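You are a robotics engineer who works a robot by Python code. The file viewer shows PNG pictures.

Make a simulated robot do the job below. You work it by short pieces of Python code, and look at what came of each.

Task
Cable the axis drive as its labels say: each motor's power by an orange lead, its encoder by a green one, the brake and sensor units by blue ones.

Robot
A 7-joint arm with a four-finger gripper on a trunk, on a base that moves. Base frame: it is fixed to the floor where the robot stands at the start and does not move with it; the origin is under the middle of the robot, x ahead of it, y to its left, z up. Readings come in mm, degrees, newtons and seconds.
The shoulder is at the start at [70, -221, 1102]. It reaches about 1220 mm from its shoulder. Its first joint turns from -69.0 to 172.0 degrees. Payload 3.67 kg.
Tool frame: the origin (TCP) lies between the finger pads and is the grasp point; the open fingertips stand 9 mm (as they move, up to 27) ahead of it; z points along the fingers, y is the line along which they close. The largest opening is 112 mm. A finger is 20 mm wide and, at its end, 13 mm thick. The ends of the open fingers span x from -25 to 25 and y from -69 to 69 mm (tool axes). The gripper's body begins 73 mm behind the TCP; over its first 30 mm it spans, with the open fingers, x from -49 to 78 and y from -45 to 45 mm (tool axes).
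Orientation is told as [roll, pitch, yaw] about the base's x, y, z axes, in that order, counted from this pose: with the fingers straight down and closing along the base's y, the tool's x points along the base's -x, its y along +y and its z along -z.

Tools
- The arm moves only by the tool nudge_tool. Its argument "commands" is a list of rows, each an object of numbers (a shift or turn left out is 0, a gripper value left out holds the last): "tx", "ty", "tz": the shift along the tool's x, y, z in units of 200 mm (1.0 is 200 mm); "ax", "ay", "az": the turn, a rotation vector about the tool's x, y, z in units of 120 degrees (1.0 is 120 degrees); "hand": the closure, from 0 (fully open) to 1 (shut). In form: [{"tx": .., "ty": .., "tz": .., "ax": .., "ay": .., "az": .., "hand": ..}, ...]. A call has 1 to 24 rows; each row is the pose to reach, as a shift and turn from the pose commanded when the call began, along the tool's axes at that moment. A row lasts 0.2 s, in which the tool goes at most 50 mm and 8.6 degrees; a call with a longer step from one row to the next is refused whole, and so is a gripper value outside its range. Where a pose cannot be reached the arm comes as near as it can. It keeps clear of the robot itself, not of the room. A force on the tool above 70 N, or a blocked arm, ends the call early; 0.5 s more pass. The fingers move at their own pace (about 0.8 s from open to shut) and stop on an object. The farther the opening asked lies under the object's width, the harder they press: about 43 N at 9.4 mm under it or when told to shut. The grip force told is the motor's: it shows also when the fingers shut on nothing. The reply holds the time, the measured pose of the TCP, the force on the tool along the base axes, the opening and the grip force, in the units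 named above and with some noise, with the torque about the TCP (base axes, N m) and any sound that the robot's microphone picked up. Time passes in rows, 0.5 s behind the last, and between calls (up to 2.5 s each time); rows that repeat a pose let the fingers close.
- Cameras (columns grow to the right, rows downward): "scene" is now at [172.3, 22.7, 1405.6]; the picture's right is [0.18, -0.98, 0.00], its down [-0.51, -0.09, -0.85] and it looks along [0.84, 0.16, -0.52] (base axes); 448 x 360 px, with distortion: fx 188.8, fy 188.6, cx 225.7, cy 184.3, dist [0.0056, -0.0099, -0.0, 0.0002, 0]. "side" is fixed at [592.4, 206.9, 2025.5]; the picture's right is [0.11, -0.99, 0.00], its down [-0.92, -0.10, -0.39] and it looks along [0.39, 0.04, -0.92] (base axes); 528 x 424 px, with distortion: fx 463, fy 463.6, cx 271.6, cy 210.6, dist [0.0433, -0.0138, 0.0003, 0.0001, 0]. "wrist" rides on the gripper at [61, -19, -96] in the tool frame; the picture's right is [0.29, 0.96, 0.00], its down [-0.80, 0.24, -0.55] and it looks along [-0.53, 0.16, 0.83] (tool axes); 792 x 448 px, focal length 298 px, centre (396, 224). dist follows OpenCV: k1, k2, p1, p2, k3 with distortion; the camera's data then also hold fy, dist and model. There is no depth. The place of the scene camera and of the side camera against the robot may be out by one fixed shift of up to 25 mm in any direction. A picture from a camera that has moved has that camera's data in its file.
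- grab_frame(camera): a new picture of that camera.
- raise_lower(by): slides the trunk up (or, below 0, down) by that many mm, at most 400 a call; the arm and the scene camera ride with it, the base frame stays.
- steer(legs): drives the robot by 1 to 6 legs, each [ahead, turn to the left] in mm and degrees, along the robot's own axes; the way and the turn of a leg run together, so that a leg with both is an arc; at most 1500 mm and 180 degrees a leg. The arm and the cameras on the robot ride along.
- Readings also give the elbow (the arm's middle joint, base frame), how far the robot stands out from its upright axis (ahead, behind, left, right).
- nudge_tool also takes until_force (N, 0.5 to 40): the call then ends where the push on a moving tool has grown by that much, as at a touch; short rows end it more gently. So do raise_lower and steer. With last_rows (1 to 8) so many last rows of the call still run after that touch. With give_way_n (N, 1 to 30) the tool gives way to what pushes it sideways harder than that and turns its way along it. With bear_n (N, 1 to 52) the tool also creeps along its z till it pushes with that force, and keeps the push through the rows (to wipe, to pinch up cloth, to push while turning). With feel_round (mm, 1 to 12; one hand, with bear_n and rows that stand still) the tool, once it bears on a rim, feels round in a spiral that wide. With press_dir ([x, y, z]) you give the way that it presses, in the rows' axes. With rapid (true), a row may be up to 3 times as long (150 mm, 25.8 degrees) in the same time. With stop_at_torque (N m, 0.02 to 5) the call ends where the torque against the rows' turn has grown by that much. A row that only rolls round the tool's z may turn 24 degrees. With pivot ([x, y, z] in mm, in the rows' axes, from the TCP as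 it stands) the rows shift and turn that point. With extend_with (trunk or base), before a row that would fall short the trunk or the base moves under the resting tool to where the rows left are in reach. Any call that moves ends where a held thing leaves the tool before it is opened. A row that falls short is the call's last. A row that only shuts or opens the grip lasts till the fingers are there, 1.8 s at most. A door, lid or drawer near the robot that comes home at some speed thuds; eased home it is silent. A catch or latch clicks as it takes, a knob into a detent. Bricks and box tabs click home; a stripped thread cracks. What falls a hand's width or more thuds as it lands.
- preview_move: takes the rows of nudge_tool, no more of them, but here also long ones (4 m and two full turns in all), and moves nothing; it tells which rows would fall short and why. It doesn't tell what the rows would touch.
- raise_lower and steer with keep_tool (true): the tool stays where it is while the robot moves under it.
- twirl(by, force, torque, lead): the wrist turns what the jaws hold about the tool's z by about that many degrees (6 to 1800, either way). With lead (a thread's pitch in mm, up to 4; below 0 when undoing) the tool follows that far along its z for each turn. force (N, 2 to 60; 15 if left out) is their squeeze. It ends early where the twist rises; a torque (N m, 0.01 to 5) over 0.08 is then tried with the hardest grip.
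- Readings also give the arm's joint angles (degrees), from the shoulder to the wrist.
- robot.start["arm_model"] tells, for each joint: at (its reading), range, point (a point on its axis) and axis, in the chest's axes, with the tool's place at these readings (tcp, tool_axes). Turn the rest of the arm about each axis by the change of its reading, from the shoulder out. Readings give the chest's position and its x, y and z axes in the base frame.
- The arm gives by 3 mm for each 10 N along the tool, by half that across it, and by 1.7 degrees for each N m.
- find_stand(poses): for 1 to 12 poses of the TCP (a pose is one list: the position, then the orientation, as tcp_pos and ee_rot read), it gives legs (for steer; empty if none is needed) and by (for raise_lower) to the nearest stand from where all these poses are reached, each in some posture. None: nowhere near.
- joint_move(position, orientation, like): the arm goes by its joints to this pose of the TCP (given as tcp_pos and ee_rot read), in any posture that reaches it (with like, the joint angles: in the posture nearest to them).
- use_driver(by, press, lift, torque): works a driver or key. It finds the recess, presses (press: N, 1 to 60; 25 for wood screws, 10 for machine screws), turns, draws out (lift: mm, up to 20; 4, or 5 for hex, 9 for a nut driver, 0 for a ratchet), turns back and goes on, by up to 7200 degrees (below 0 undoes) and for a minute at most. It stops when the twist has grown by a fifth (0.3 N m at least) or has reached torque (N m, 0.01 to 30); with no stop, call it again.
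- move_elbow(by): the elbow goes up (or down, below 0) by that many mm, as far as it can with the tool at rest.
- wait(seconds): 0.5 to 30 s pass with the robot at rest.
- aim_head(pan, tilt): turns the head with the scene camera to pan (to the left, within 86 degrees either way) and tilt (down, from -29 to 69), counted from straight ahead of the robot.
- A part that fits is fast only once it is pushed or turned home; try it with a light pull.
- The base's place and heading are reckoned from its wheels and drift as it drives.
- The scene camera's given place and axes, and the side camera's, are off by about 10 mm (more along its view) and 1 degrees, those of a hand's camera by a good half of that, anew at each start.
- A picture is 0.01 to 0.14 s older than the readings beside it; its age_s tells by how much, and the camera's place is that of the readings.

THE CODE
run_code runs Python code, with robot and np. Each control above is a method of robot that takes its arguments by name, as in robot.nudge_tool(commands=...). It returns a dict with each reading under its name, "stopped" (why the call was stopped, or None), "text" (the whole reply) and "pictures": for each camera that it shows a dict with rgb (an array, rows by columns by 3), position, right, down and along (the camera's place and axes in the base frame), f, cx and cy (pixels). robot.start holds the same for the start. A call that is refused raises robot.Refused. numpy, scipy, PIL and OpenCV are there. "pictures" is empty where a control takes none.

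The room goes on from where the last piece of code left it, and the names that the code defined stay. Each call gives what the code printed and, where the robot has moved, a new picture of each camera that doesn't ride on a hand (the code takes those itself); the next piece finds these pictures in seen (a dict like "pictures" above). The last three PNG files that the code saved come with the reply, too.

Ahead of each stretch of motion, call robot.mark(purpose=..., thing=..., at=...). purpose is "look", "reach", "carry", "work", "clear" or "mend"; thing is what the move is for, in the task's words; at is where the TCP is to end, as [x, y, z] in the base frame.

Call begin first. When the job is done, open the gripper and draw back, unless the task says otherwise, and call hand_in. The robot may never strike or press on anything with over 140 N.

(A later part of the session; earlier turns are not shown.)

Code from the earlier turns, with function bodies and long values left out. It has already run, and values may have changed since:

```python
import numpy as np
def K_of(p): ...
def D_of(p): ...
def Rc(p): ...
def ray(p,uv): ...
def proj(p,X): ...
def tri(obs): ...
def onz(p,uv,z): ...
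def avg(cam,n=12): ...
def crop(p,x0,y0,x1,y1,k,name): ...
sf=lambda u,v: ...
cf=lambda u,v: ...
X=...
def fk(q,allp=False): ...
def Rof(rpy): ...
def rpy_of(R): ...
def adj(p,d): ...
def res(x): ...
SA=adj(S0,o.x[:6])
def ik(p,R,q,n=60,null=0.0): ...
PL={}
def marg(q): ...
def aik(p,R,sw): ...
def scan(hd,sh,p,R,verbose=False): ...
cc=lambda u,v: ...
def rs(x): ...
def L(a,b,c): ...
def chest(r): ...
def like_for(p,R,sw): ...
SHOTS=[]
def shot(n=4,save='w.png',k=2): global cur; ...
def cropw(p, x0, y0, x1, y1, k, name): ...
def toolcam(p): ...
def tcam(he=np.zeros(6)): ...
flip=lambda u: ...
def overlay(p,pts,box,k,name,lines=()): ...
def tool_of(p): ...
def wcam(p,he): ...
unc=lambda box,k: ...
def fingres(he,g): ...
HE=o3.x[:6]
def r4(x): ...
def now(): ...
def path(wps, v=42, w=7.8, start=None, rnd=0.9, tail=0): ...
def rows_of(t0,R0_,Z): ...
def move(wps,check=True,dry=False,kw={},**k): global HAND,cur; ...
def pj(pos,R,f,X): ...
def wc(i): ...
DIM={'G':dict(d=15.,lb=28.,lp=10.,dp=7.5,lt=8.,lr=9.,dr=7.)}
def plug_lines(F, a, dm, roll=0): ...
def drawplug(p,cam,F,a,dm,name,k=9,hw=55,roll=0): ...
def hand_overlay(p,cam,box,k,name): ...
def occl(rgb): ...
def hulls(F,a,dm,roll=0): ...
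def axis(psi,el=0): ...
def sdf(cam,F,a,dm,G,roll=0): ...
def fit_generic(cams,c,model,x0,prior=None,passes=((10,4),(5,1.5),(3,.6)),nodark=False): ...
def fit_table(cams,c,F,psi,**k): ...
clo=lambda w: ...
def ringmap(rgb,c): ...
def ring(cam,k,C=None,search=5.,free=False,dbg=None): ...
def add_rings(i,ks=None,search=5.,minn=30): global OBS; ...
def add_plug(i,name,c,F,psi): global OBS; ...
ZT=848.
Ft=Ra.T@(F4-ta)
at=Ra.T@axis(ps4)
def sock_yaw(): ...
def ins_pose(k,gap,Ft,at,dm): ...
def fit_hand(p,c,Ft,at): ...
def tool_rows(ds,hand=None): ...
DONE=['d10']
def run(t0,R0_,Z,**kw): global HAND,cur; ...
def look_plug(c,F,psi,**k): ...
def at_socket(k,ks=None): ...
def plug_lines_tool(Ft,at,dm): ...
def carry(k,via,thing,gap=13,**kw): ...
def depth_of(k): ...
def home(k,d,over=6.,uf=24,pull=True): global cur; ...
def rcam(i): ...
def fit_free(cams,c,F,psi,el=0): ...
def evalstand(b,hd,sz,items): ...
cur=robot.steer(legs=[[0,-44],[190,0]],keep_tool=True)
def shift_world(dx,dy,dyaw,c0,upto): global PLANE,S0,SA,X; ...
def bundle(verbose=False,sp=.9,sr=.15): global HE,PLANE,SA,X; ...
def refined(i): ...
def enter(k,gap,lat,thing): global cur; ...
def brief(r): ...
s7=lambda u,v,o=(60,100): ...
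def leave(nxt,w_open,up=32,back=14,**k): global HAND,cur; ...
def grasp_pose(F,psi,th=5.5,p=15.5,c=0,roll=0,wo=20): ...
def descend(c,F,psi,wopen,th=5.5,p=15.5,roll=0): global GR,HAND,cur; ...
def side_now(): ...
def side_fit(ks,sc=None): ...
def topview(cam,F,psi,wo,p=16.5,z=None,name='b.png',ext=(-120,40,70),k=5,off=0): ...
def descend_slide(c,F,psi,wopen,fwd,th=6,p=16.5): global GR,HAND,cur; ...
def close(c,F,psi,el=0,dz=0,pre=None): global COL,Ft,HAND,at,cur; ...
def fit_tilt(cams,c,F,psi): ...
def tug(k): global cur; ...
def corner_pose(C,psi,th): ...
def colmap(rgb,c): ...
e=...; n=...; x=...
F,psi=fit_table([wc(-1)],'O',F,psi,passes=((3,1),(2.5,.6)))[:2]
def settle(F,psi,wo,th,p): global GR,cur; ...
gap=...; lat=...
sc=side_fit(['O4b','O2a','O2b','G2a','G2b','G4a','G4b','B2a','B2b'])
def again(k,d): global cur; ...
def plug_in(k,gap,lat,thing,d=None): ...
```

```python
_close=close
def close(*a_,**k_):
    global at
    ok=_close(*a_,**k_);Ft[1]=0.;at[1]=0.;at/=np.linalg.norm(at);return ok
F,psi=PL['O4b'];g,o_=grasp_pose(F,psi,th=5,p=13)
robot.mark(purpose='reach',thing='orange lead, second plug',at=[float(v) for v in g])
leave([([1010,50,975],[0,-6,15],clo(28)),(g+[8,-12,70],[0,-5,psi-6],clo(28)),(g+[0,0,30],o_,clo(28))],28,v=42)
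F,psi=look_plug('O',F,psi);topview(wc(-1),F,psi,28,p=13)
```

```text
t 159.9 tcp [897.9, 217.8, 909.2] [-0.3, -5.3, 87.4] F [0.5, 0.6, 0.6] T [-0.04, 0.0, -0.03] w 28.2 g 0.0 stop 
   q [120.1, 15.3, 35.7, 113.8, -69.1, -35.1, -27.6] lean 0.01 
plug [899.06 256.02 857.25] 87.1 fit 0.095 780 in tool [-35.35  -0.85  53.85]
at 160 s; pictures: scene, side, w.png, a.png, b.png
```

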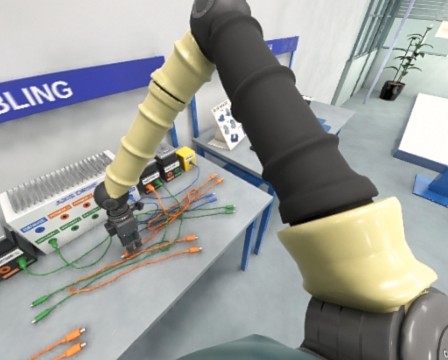

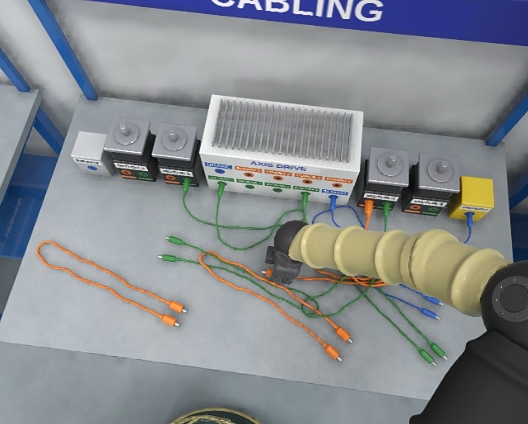

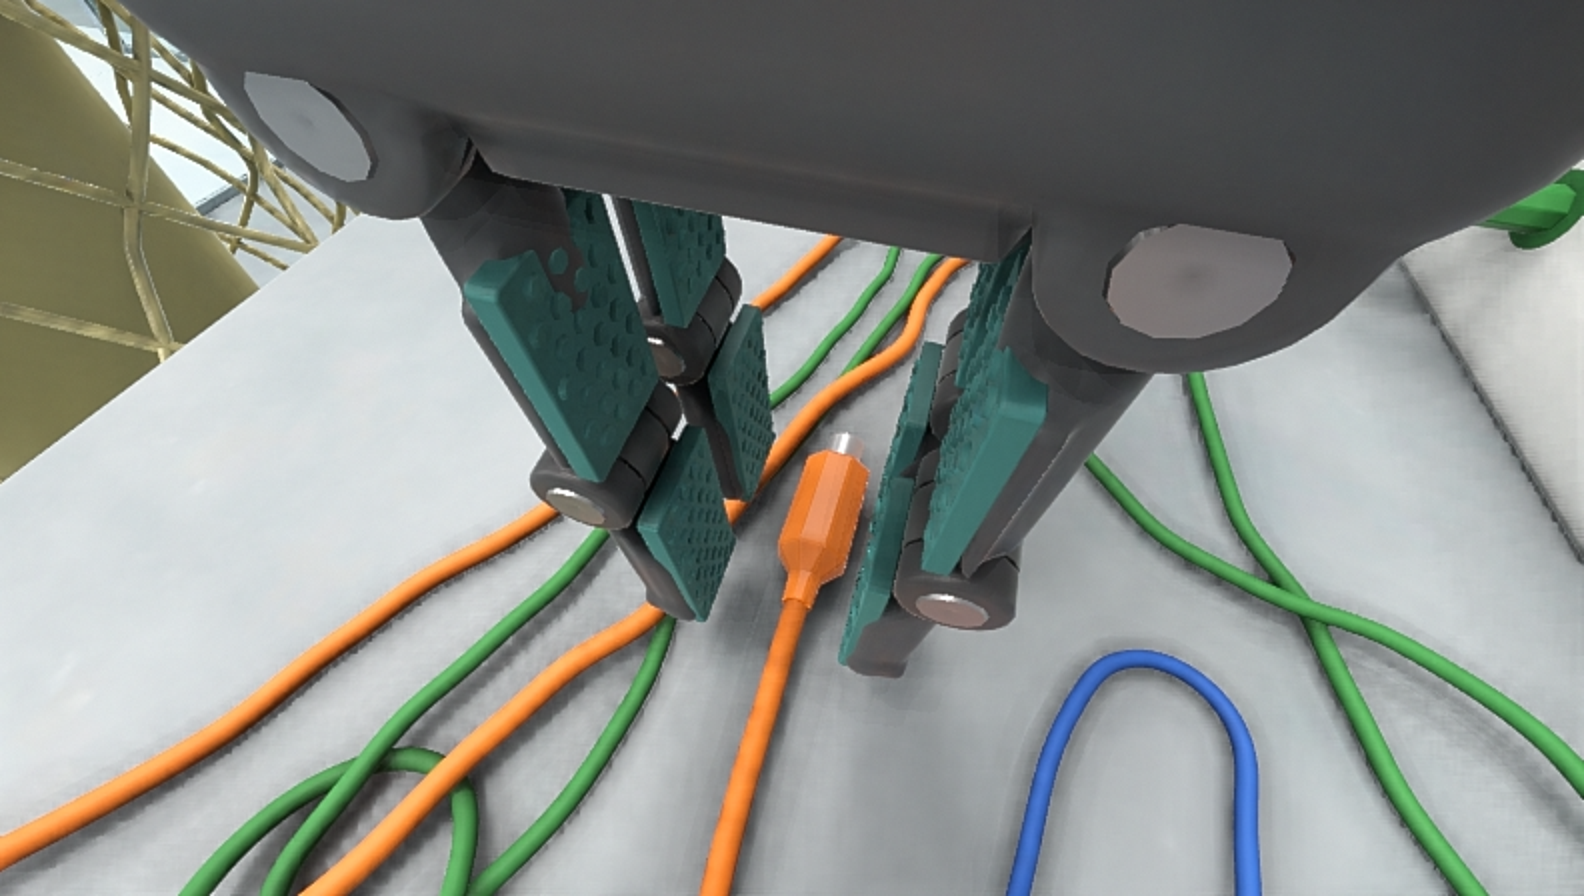

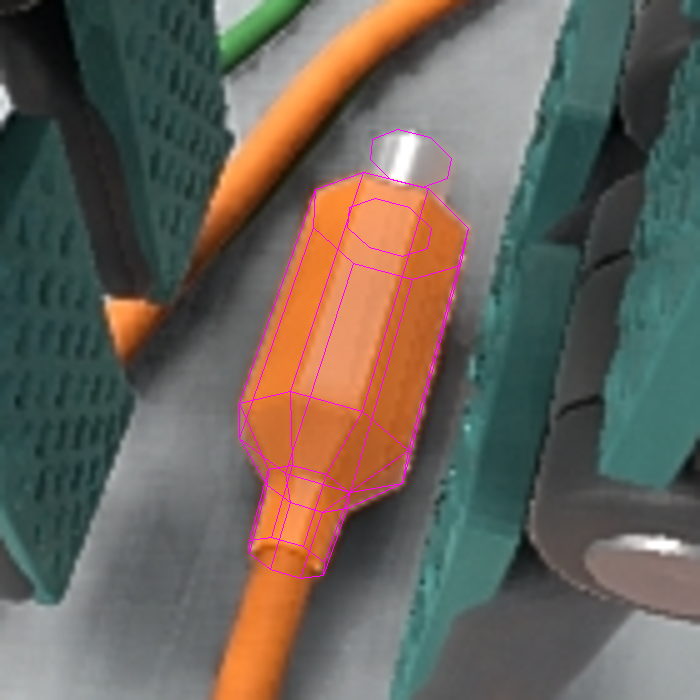

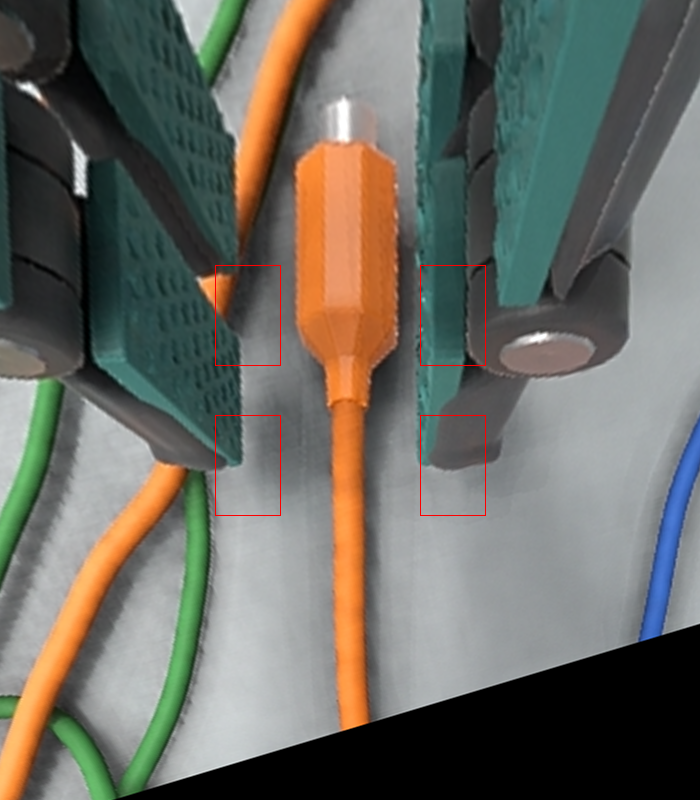

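```python
s=np.cross([0,0,1.],axis(psi))
if descend('O',F-s*.7,psi,23,th=5.5,p=16) and close('O',F,psi):
    t,R=now()
    carry('d04',[(t+[3,-6,50],[0,-5.5,80],1),([960,130,990],[0,-5.5,25],1)],'orange lead, second plug to POWER 4',v=30,w=7.5)
    gap,lat=at_socket('d04')
```

```text
t 162.2 tcp [897.0, 213.9, 882.2] [0.2, -5.9, 86.8] F [-0.1, -0.6, 1.4] T [0.02, 0.05, 0.01] w 23.3 g 0.0 stop stopped in row 9: the force on the tool changed by as much a
   q [118.0, 14.6, 34.4, 112.6, -70.0, -33.1, -27.3] lean 0.02 
touch height error 4.2
at 162 s; pictures: scene, side
```

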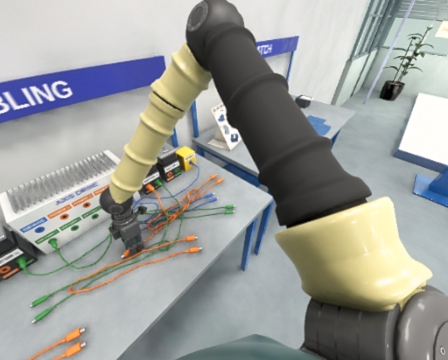

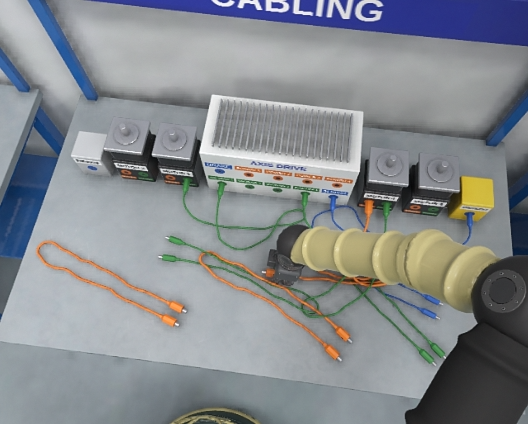

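```python
F,psi=look_plug('O',F,psi);print(tool_of(SHOTS[-1])[0],grasp_pose(F,psi,5.5,16)[0])
cam=wc(-1);x,e,n=fit_generic([wc(-2),cam],'O',lambda x:(x[:3],axis(x[3]),DIM['O'],0),np.r_[F,psi],passes=((3,1),(2.5,.6)));print(x,e)
cropw(SHOTS[-1],280,170,480,350,6,'b.png')
```

```text
plug [900.32 257.41 857.25] 87.1 fit 0.144 764 in tool [-41.5    0.21  29.01]
[898.26 213.33 882.08] [898.14 214.03 877.97]
[900.24 250.07 864.68  87.01] 0.30528562742263826
at 162 s; pictures: w.png, a.png, b.png
```

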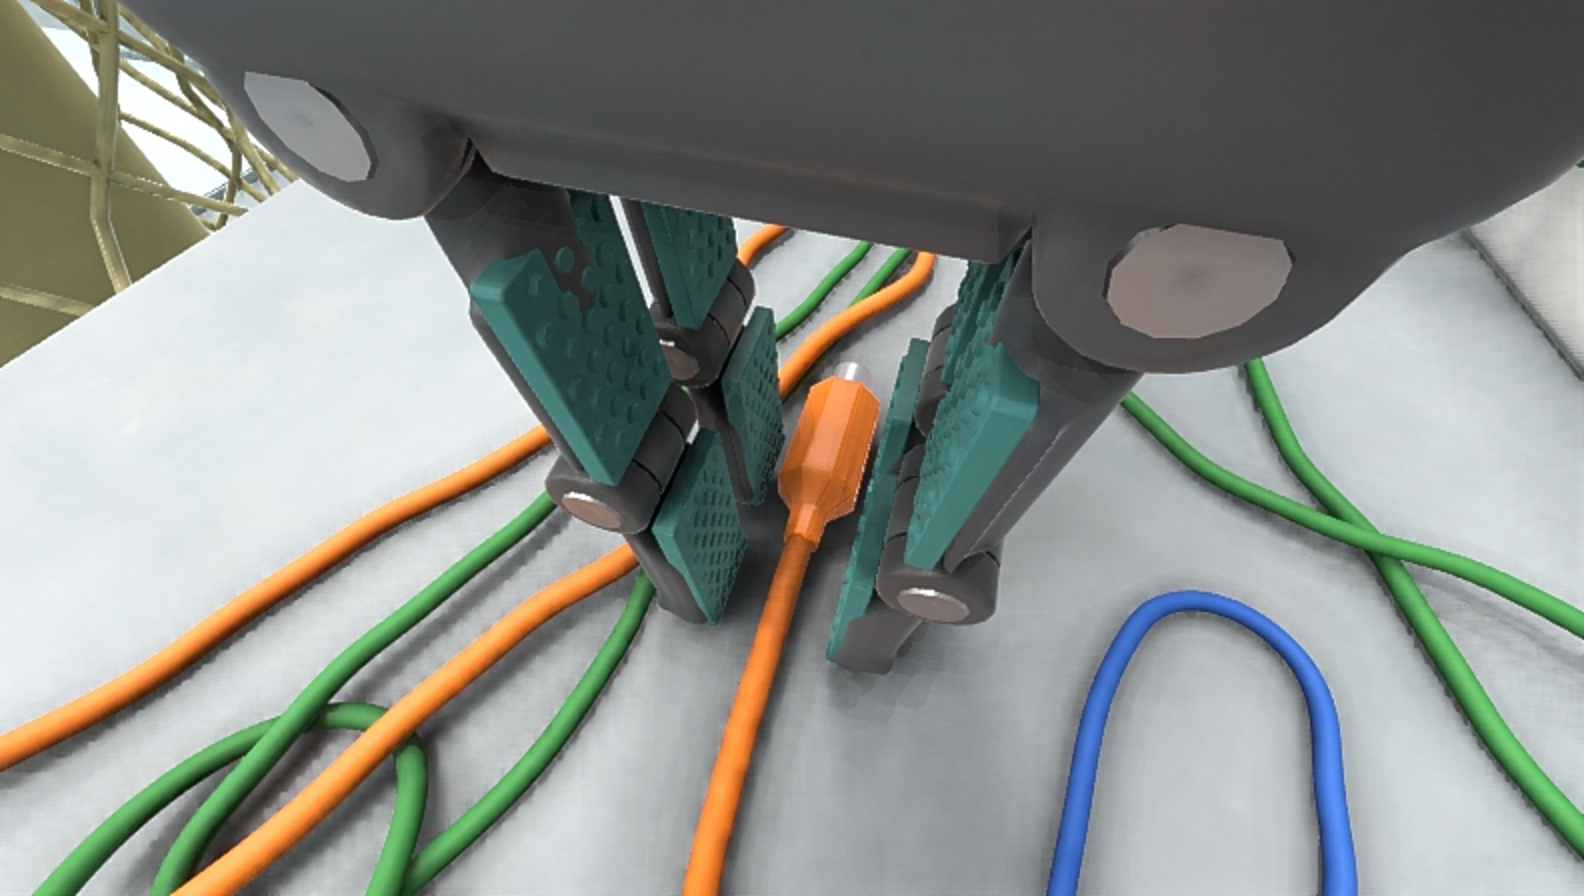

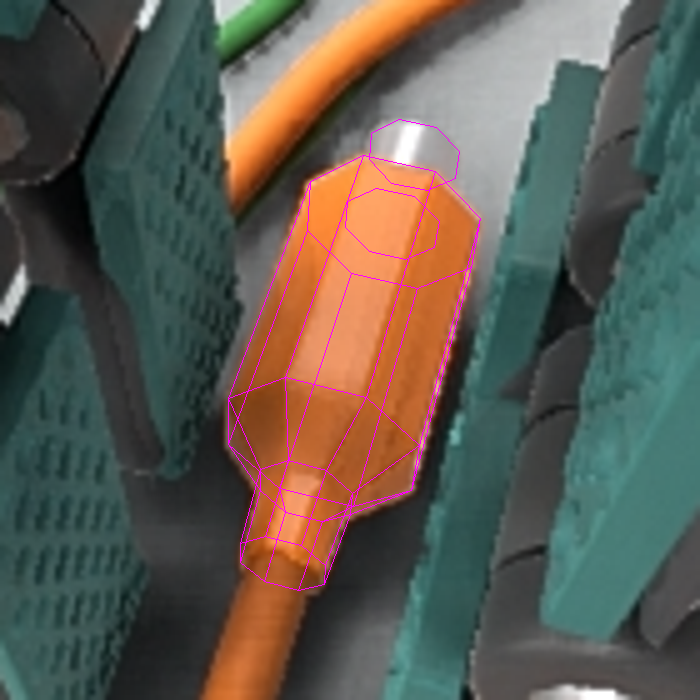

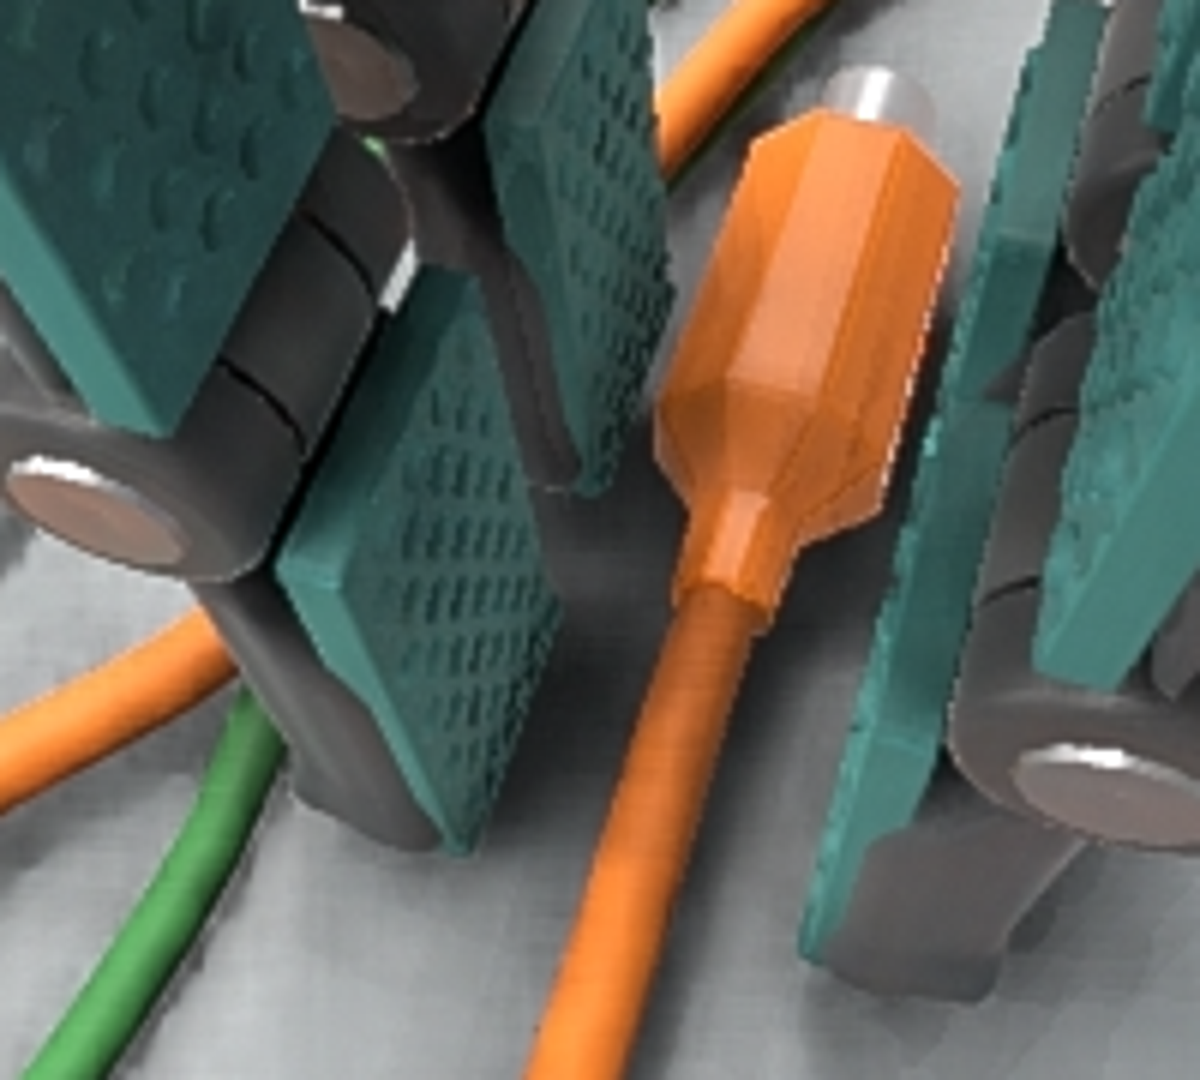

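```python
def hand_xz(p,c,Ft,th):
    cam=dict(tcam(HE),rgb=p['rgb']);dm=DIM[c];Q=np.diag([-1.,1,-1]);cam={**cam,**{a:Q@cam[a] for a in('position','right','down','along')}}
    x,e,n=fit_generic([cam],c,lambda x:(np.array([x[0],x[2],x[1]]),axis(0,-th),dm,0),[-Ft[0],-Ft[2],0],passes=((4,1.2),(2.5,.6)));return np.array([-x[0],x[2],-x[1]]),round(e,3)
ia=[i for i,s in enumerate(SHOTS) if 18<s['width']<19.5 and tool_of(s)[0][2]<885][0]
ok=close('O',F,psi,pre=np.array([0,0,-1.5]))
print('twin',hand_xz(SHOTS[ia],'O',np.array([-41,0,26.]),6.6),'this',hand_xz(SHOTS[-1],'O',Ft,5.8))
```

```text
t 162.9 tcp [897.6, 213.6, 881.5] [-0.1, -5.6, 86.9] F [-0.3, 0.2, 3.0] T [0.12, 0.03, 0.0] w 19.0 g 42.4 stop 
   q [118.1, 14.3, 34.1, 112.7, -70.5, -32.7, -26.7] lean 0.02 
z above contact 3.1
in hand [-39.26   0.04  24.54] [-1.    0.02  0.09] fit 0.172 405
twin (array([-40.26,  -0.22,  25.41]), np.float64(0.12)) this (array([-39.94,   0.01,  25.39]), np.float64(0.154))
at 163 s; pictures: scene, side, b.png
```

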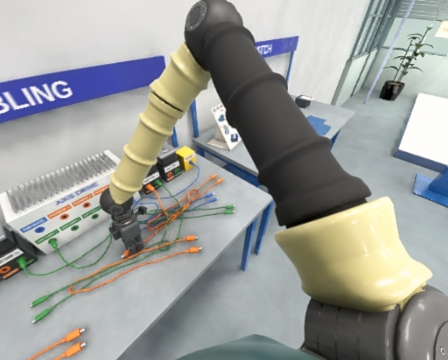

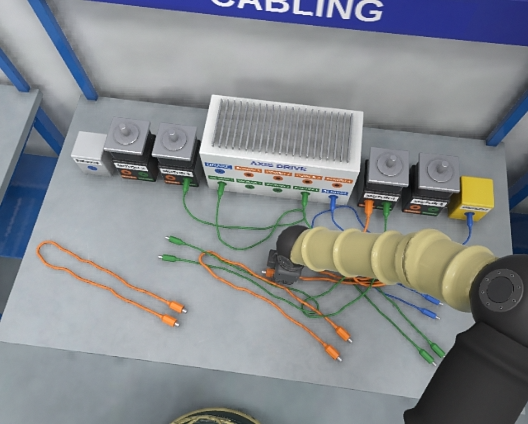

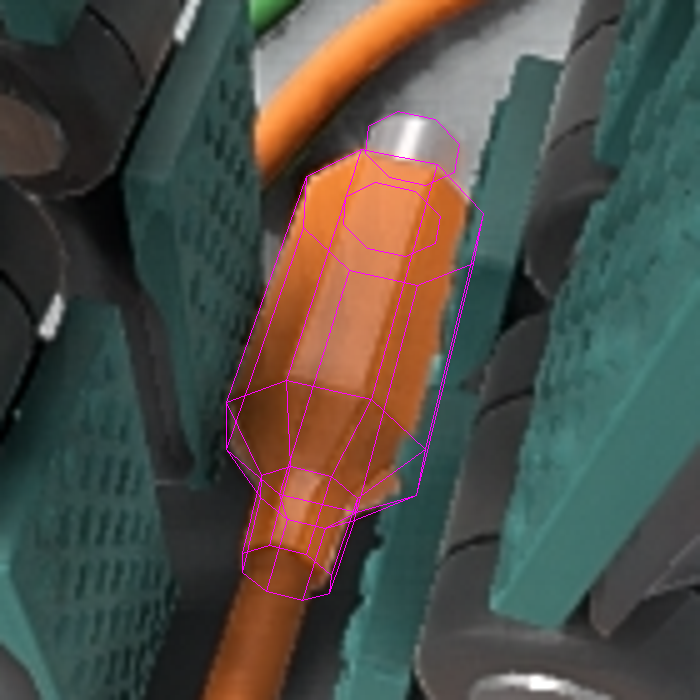

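```python
Ft=np.array([-41.1,0,26.3]);t,R=now()
carry('d04',[(t+[3,-6,50],[0,-5.5,80],1),([960,130,990],[0,-5.5,25],1)],'orange lead, second plug to POWER 4',v=30,w=7.5)
gap,lat=at_socket('d04')
```

```text
t 166.4 tcp [1045.6, 105.3, 986.4] [-0.1, -5.3, -1.2] F [-0.3, -0.6, -0.2] T [0.0, -0.02, 0.01] w 19.0 g 42.8 stop 
   q [127.0, 9.9, 24.2, 96.0, -43.3, -37.3, 30.2] lean 0.02 
{'mB_e': 28, 'd00': 76, 'd01': 89, 'd02': 54, 'd04': 62, 'd10': 43, 'd11': 82, 'd12': 81, 'mC_p': 64, 'mC_e': 60, 'mD_p': 86}
BA 26.6 267 he [-5.01  4.1  -2.82 -0.3   0.67  0.21] yaw -1.29 E [-3.91  2.4   0.43] last D [-0.38  0.41 -0.47  0.02  0.01  0.04] res 0.37
d04 [1110.5   103.36  966.28] gap 11.8 lat [-0.   -0.11  3.16] axis [ 1.   -0.02 -0.01]
at 166 s; pictures: scene, side, w.png, a.png
```

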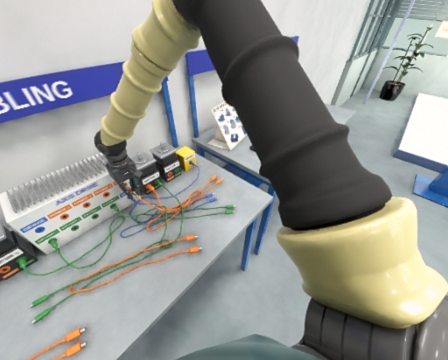

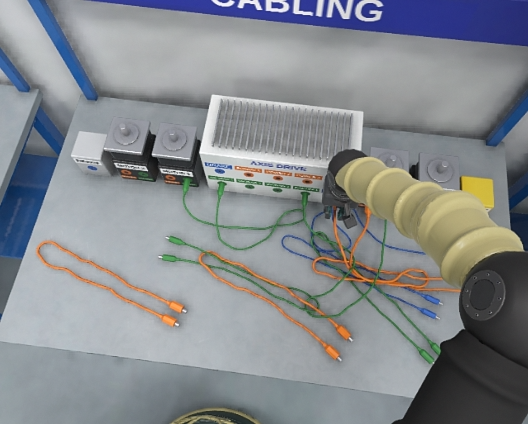

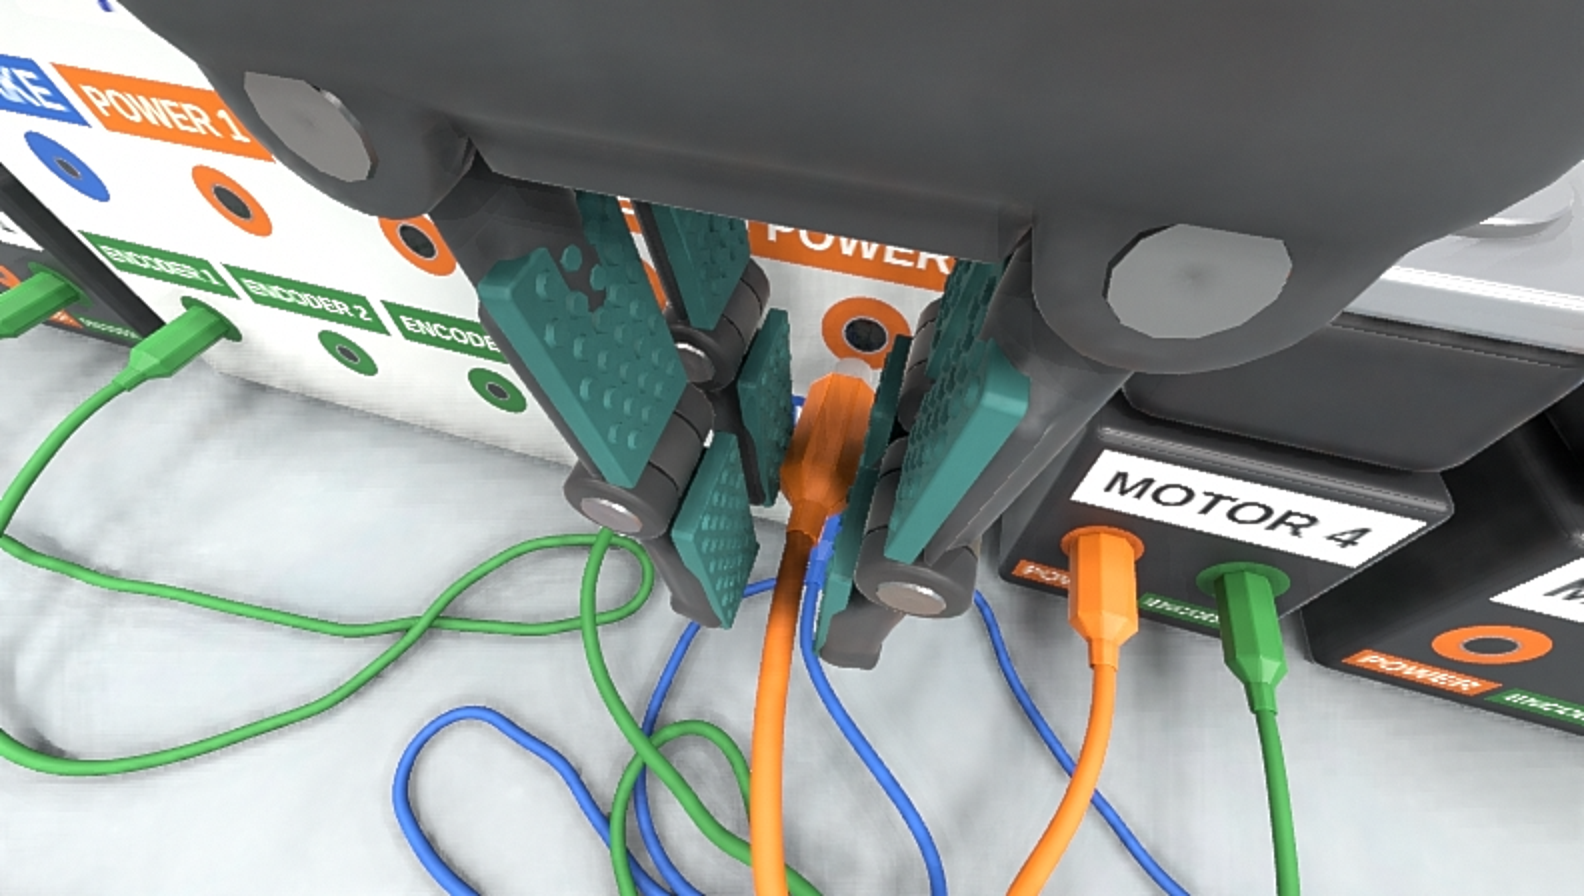

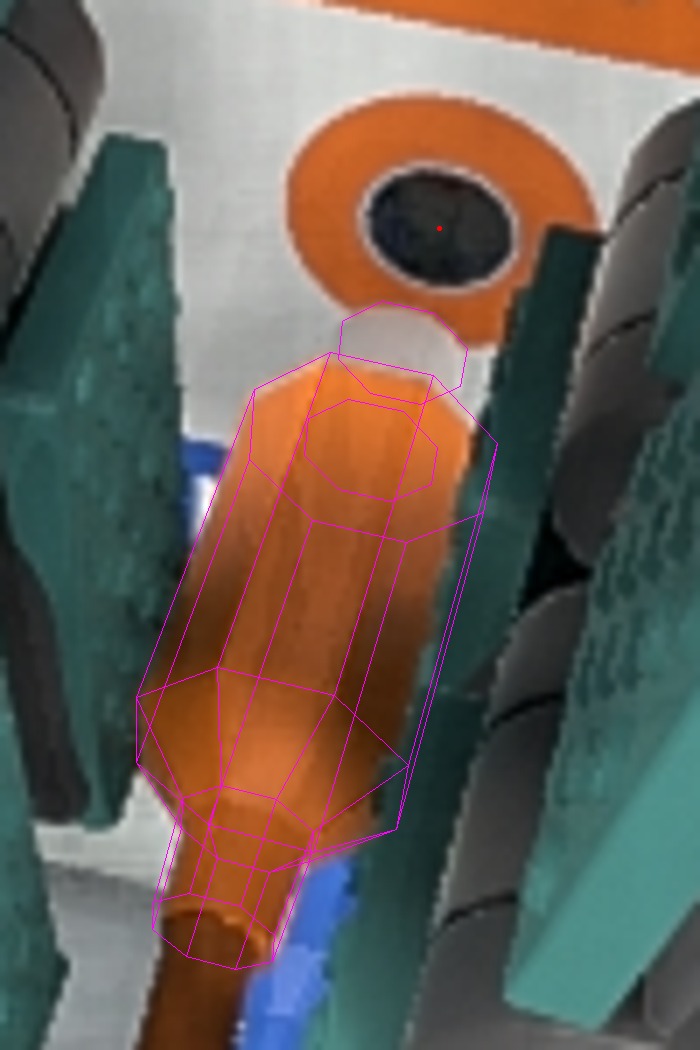

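```python
if plug_in('d04',gap,lat+[0,0,-.3],'orange plug into POWER 4'):
    add_rings(-1,minn=22);bundle();t,R=refined(-1);print('socket in tool',R.T@(X['d04']-t),Ft)
sc=side_fit(['O2a','O2b','G2a','G2b','G4a','G4b','B2a','B2b']);crop(sc,150,180,510,390,4,'b.png')
```

```text
t 169.3 tcp [1062.5, 104.4, 990.0] [-0.3, -5.1, -1.6] F [0.1, -1.9, 0.7] T [-0.07, -0.11, -0.09] w 19.0 g 42.2 stop stopped in row 10: the force on the tool changed by as much 
   q [126.0, 9.5, 24.8, 93.0, -42.2, -39.2, 29.2] lean 0.03 
depth 5.6 [-0.01 -0.35  0.25]
t 171.2 tcp [1069.5, 104.1, 990.4] [0.0, -4.8, -1.2] F [-18.0, -0.2, 0.4] T [-0.04, 0.3, -0.03] w 18.4 g 42.4 stop 
   q [125.2, 9.7, 25.3, 91.6, -41.7, -40.3, 27.8] lean 0.07 ['heard: snap']
depth 11.6 [-0.   -0.19  0.87] snap True
t 171.8 tcp [1067.9, 105.1, 990.5] [0.1, -5.7, -1.4] F [5.2, -2.6, -0.8] T [-0.07, -0.07, -0.08] w 18.4 g 42.8 stop 
   q [125.8, 9.5, 24.8, 92.6, -42.1, -38.7, 28.6] lean 0.04 
pull 5.3 depth 11.6
seated True
BA 28.1 287 he [-5.    4.1  -2.81 -0.3   0.66  0.21] yaw -1.3 E [-3.83  2.22  0.43] last D [-0.42  0.3   0.84  0.01 -0.05  0.01] res 0.36
socket in tool [-41.21   0.19  26.74] [-41.1   0.   26.3]
O2a [763.17  41.28 857.25] -125.6 moved 5.4 e 0.12
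O2b [714.11  66.94 857.25] -126.8 moved 0.3 e 0.11
G2a [963.2  518.04 855.25] 76.4 moved 0.4 e 0.08
G2b [911.52 525.78 855.25] 87.0 moved 0.3 e 0.08
G4a [ 746.82 -182.01  855.25] -130.9 moved 1.8 e 0.08
G4b [ 728.79 -156.15  855.25] -129.3 moved 1.4 e 0.08
B2a [ 871.38 -175.97  854.4 ] -109.3 moved 0.8 e 0.14
B2b [ 836.03 -166.43  854.4 ] -110.3 moved 0.5 e 0.12
at 172 s; pictures: scene, side, a.png, b.png
```

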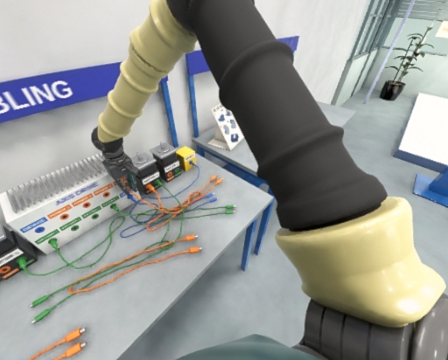

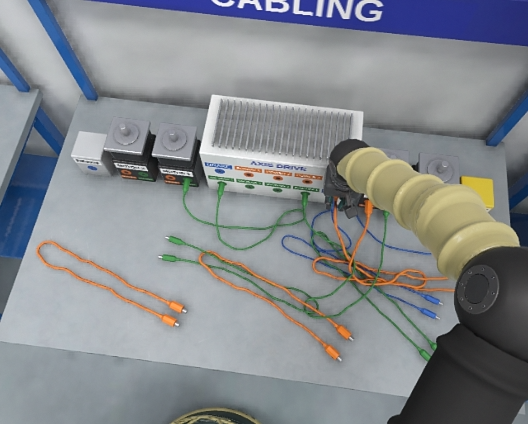

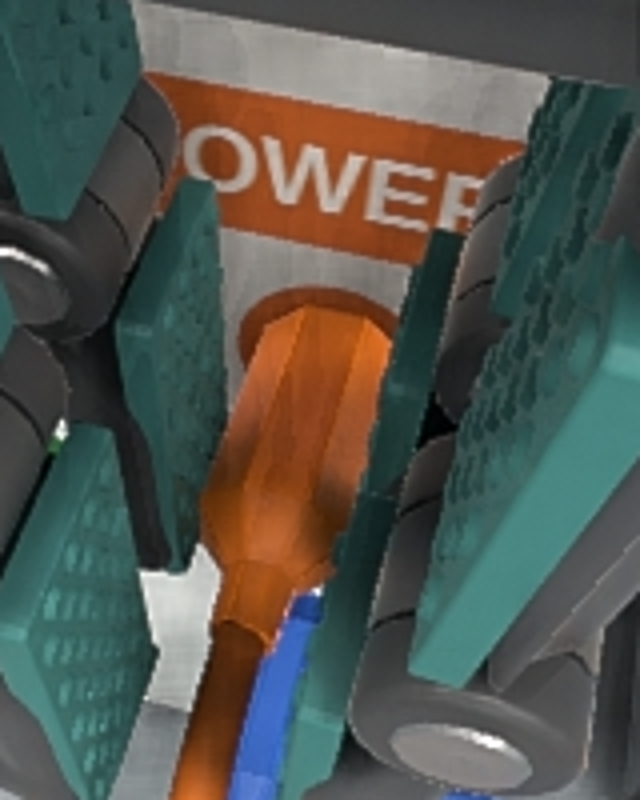

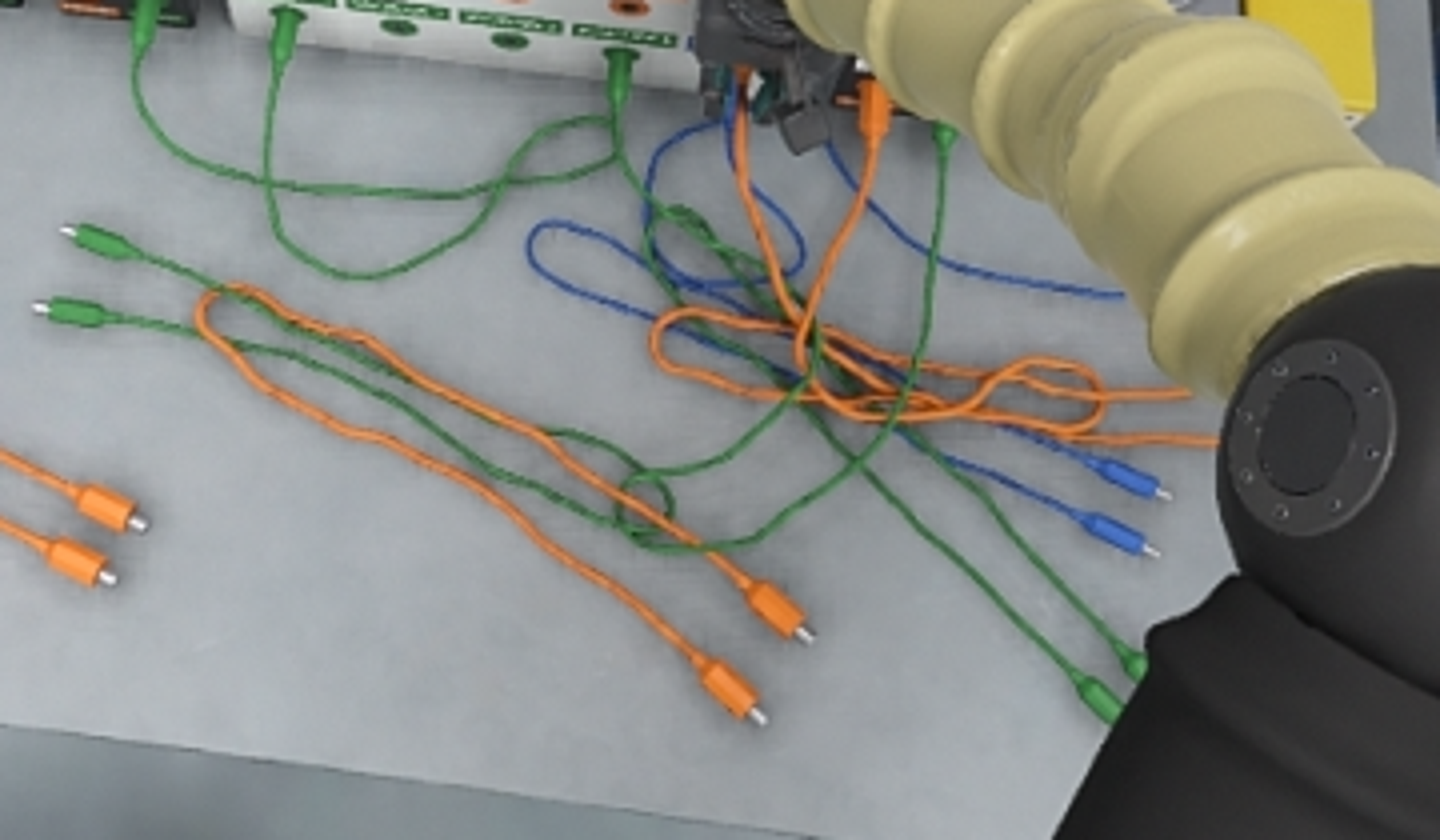

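```python
F,psi=PL['G2a'];g,o_=grasp_pose(F,psi,th=6,p=16.5)
robot.mark(purpose='reach',thing='green lead, first plug',at=[float(v) for v in g])
leave([([1010,200,1025],[0,-6,15],clo(25)),(g+[0,-15,75],[0,-6,psi-5],clo(25)),(g+[0,0,25],o_,clo(25))],28,up=30,v=44)
F,psi=look_plug('G',F,psi);topview(wc(-1),F,psi,24);print(fit_tilt([wc(-1)],'G',F,psi))
```

```text
t 175.2 tcp [950.7, 475.2, 906.5] [0.5, -6.0, 76.7] F [0.1, -0.2, 0.1] T [0.02, 0.01, -0.02] w 28.4 g 0.0 stop 
   q [115.0, -8.1, 46.3, 96.2, -58.7, -38.8, -9.6] lean 0.03 
plug [962.24 517.89 855.25] 75.1 fit 0.091 724 in tool [-39.65  -3.73  54.85]
(array([962.1 , 517.17,  75.61,  -5.91]), np.float64(0.056))
at 175 s; pictures: scene, side, w.png, a.png, b.png
```

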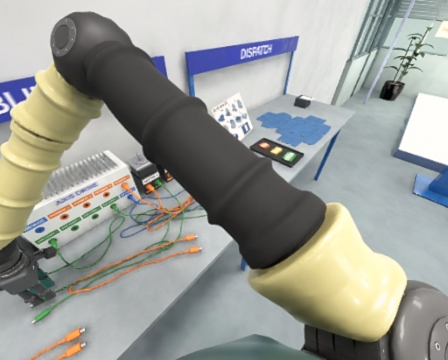

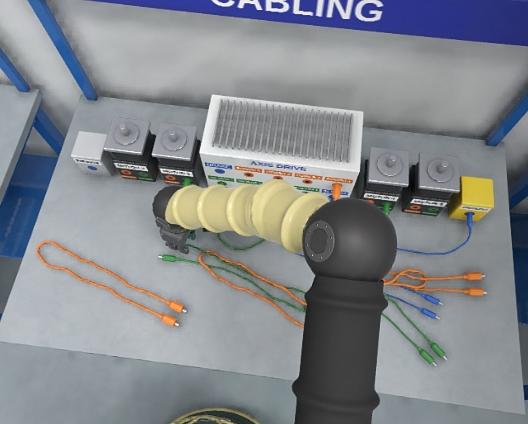

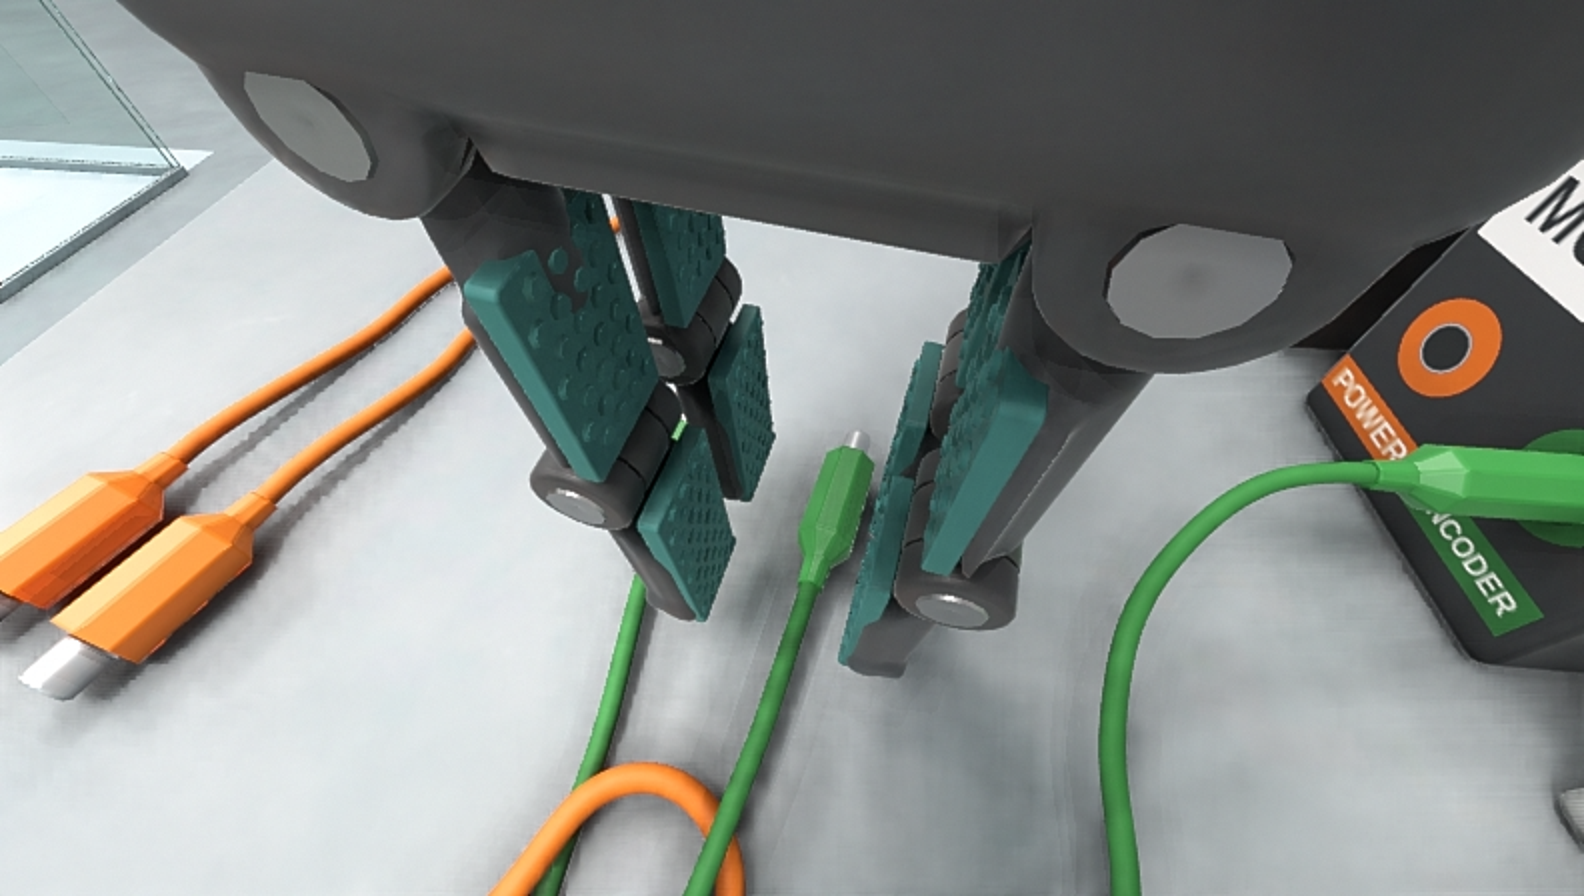

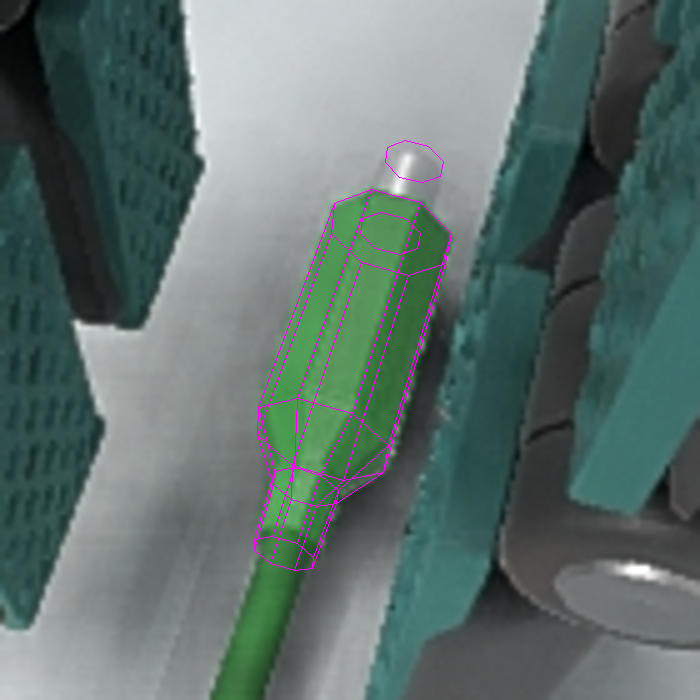

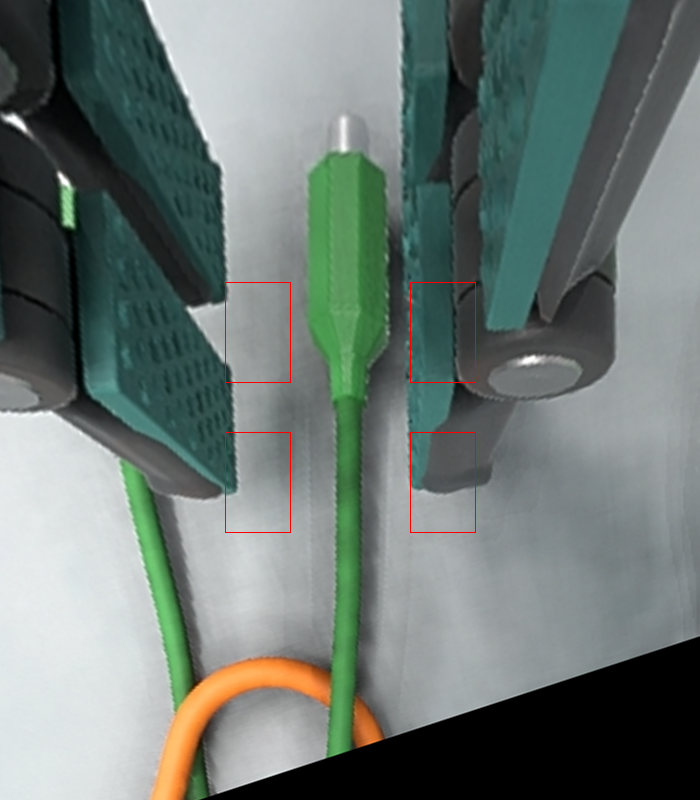

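```python
F,psi=np.array([962.1,517.4,855.25]),75.4
if descend('G',F,psi,25,th=4.5,p=15.5) and close('G',F,psi,el=-3):
    t,R=now()
    carry('d12',[(t+[0,-5,50],[0,-5,70],1),([985,350,945],[0,-7,25],1),([1000,262,928],[0,-7.5,2],1)],'green lead, first plug to ENCODER 3',v=32,w=7.5)
    gap,lat=at_socket('d12')
```

```text
t 177.5 tcp [954.0, 477.8, 879.0] [-0.1, -4.6, 75.2] F [0.4, -0.2, 1.6] T [-0.03, 0.0, -0.03] w 25.5 g 0.0 stop stopped in row 9: the force on the tool changed by as much a
   q [113.7, -10.7, 44.0, 94.3, -59.0, -37.9, -7.7] lean 0.01 
touch height error 1.4
t 178.3 tcp [954.3, 477.6, 878.8] [0.0, -4.6, 75.3] F [0.2, 0.7, 0.6] T [0.03, 0.0, -0.01] w 14.5 g 42.6 stop 
   q [113.6, -10.6, 44.1, 94.2, -58.9, -38.0, -7.9] lean 0.02 
z above contact 1.3
in hand [-39.23  -0.02  25.46] [-0.99 -0.    0.13] fit 0.087 410
t 181.5 tcp [1044.4, 255.0, 916.6] [0.2, -7.5, -1.2] F [1.4, 0.0, -0.7] T [0.01, 0.02, 0.02] w 14.5 g 42.7 stop 
   q [123.0, -5.7, 24.5, 94.9, -40.9, -28.0, 41.6] lean 0.02 
{'mB_p': 53, 'mB_e': 58, 'd12': 59, 'd14': 74}
BA 28.8 295 he [-5.03  4.08 -2.77 -0.3   0.67  0.19] yaw -1.27 E [-4.09  2.24  0.44] last D [ 0.89  0.01 -0.08 -0.02 -0.    0.  ] res 0.18
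d12 [1113.72  251.31  896.07] gap 15.9 lat [-0.04 -1.63  1.93] axis [ 1.   -0.02 -0.  ]
at 182 s; pictures: scene, side, b.png, w.png, a.png
```

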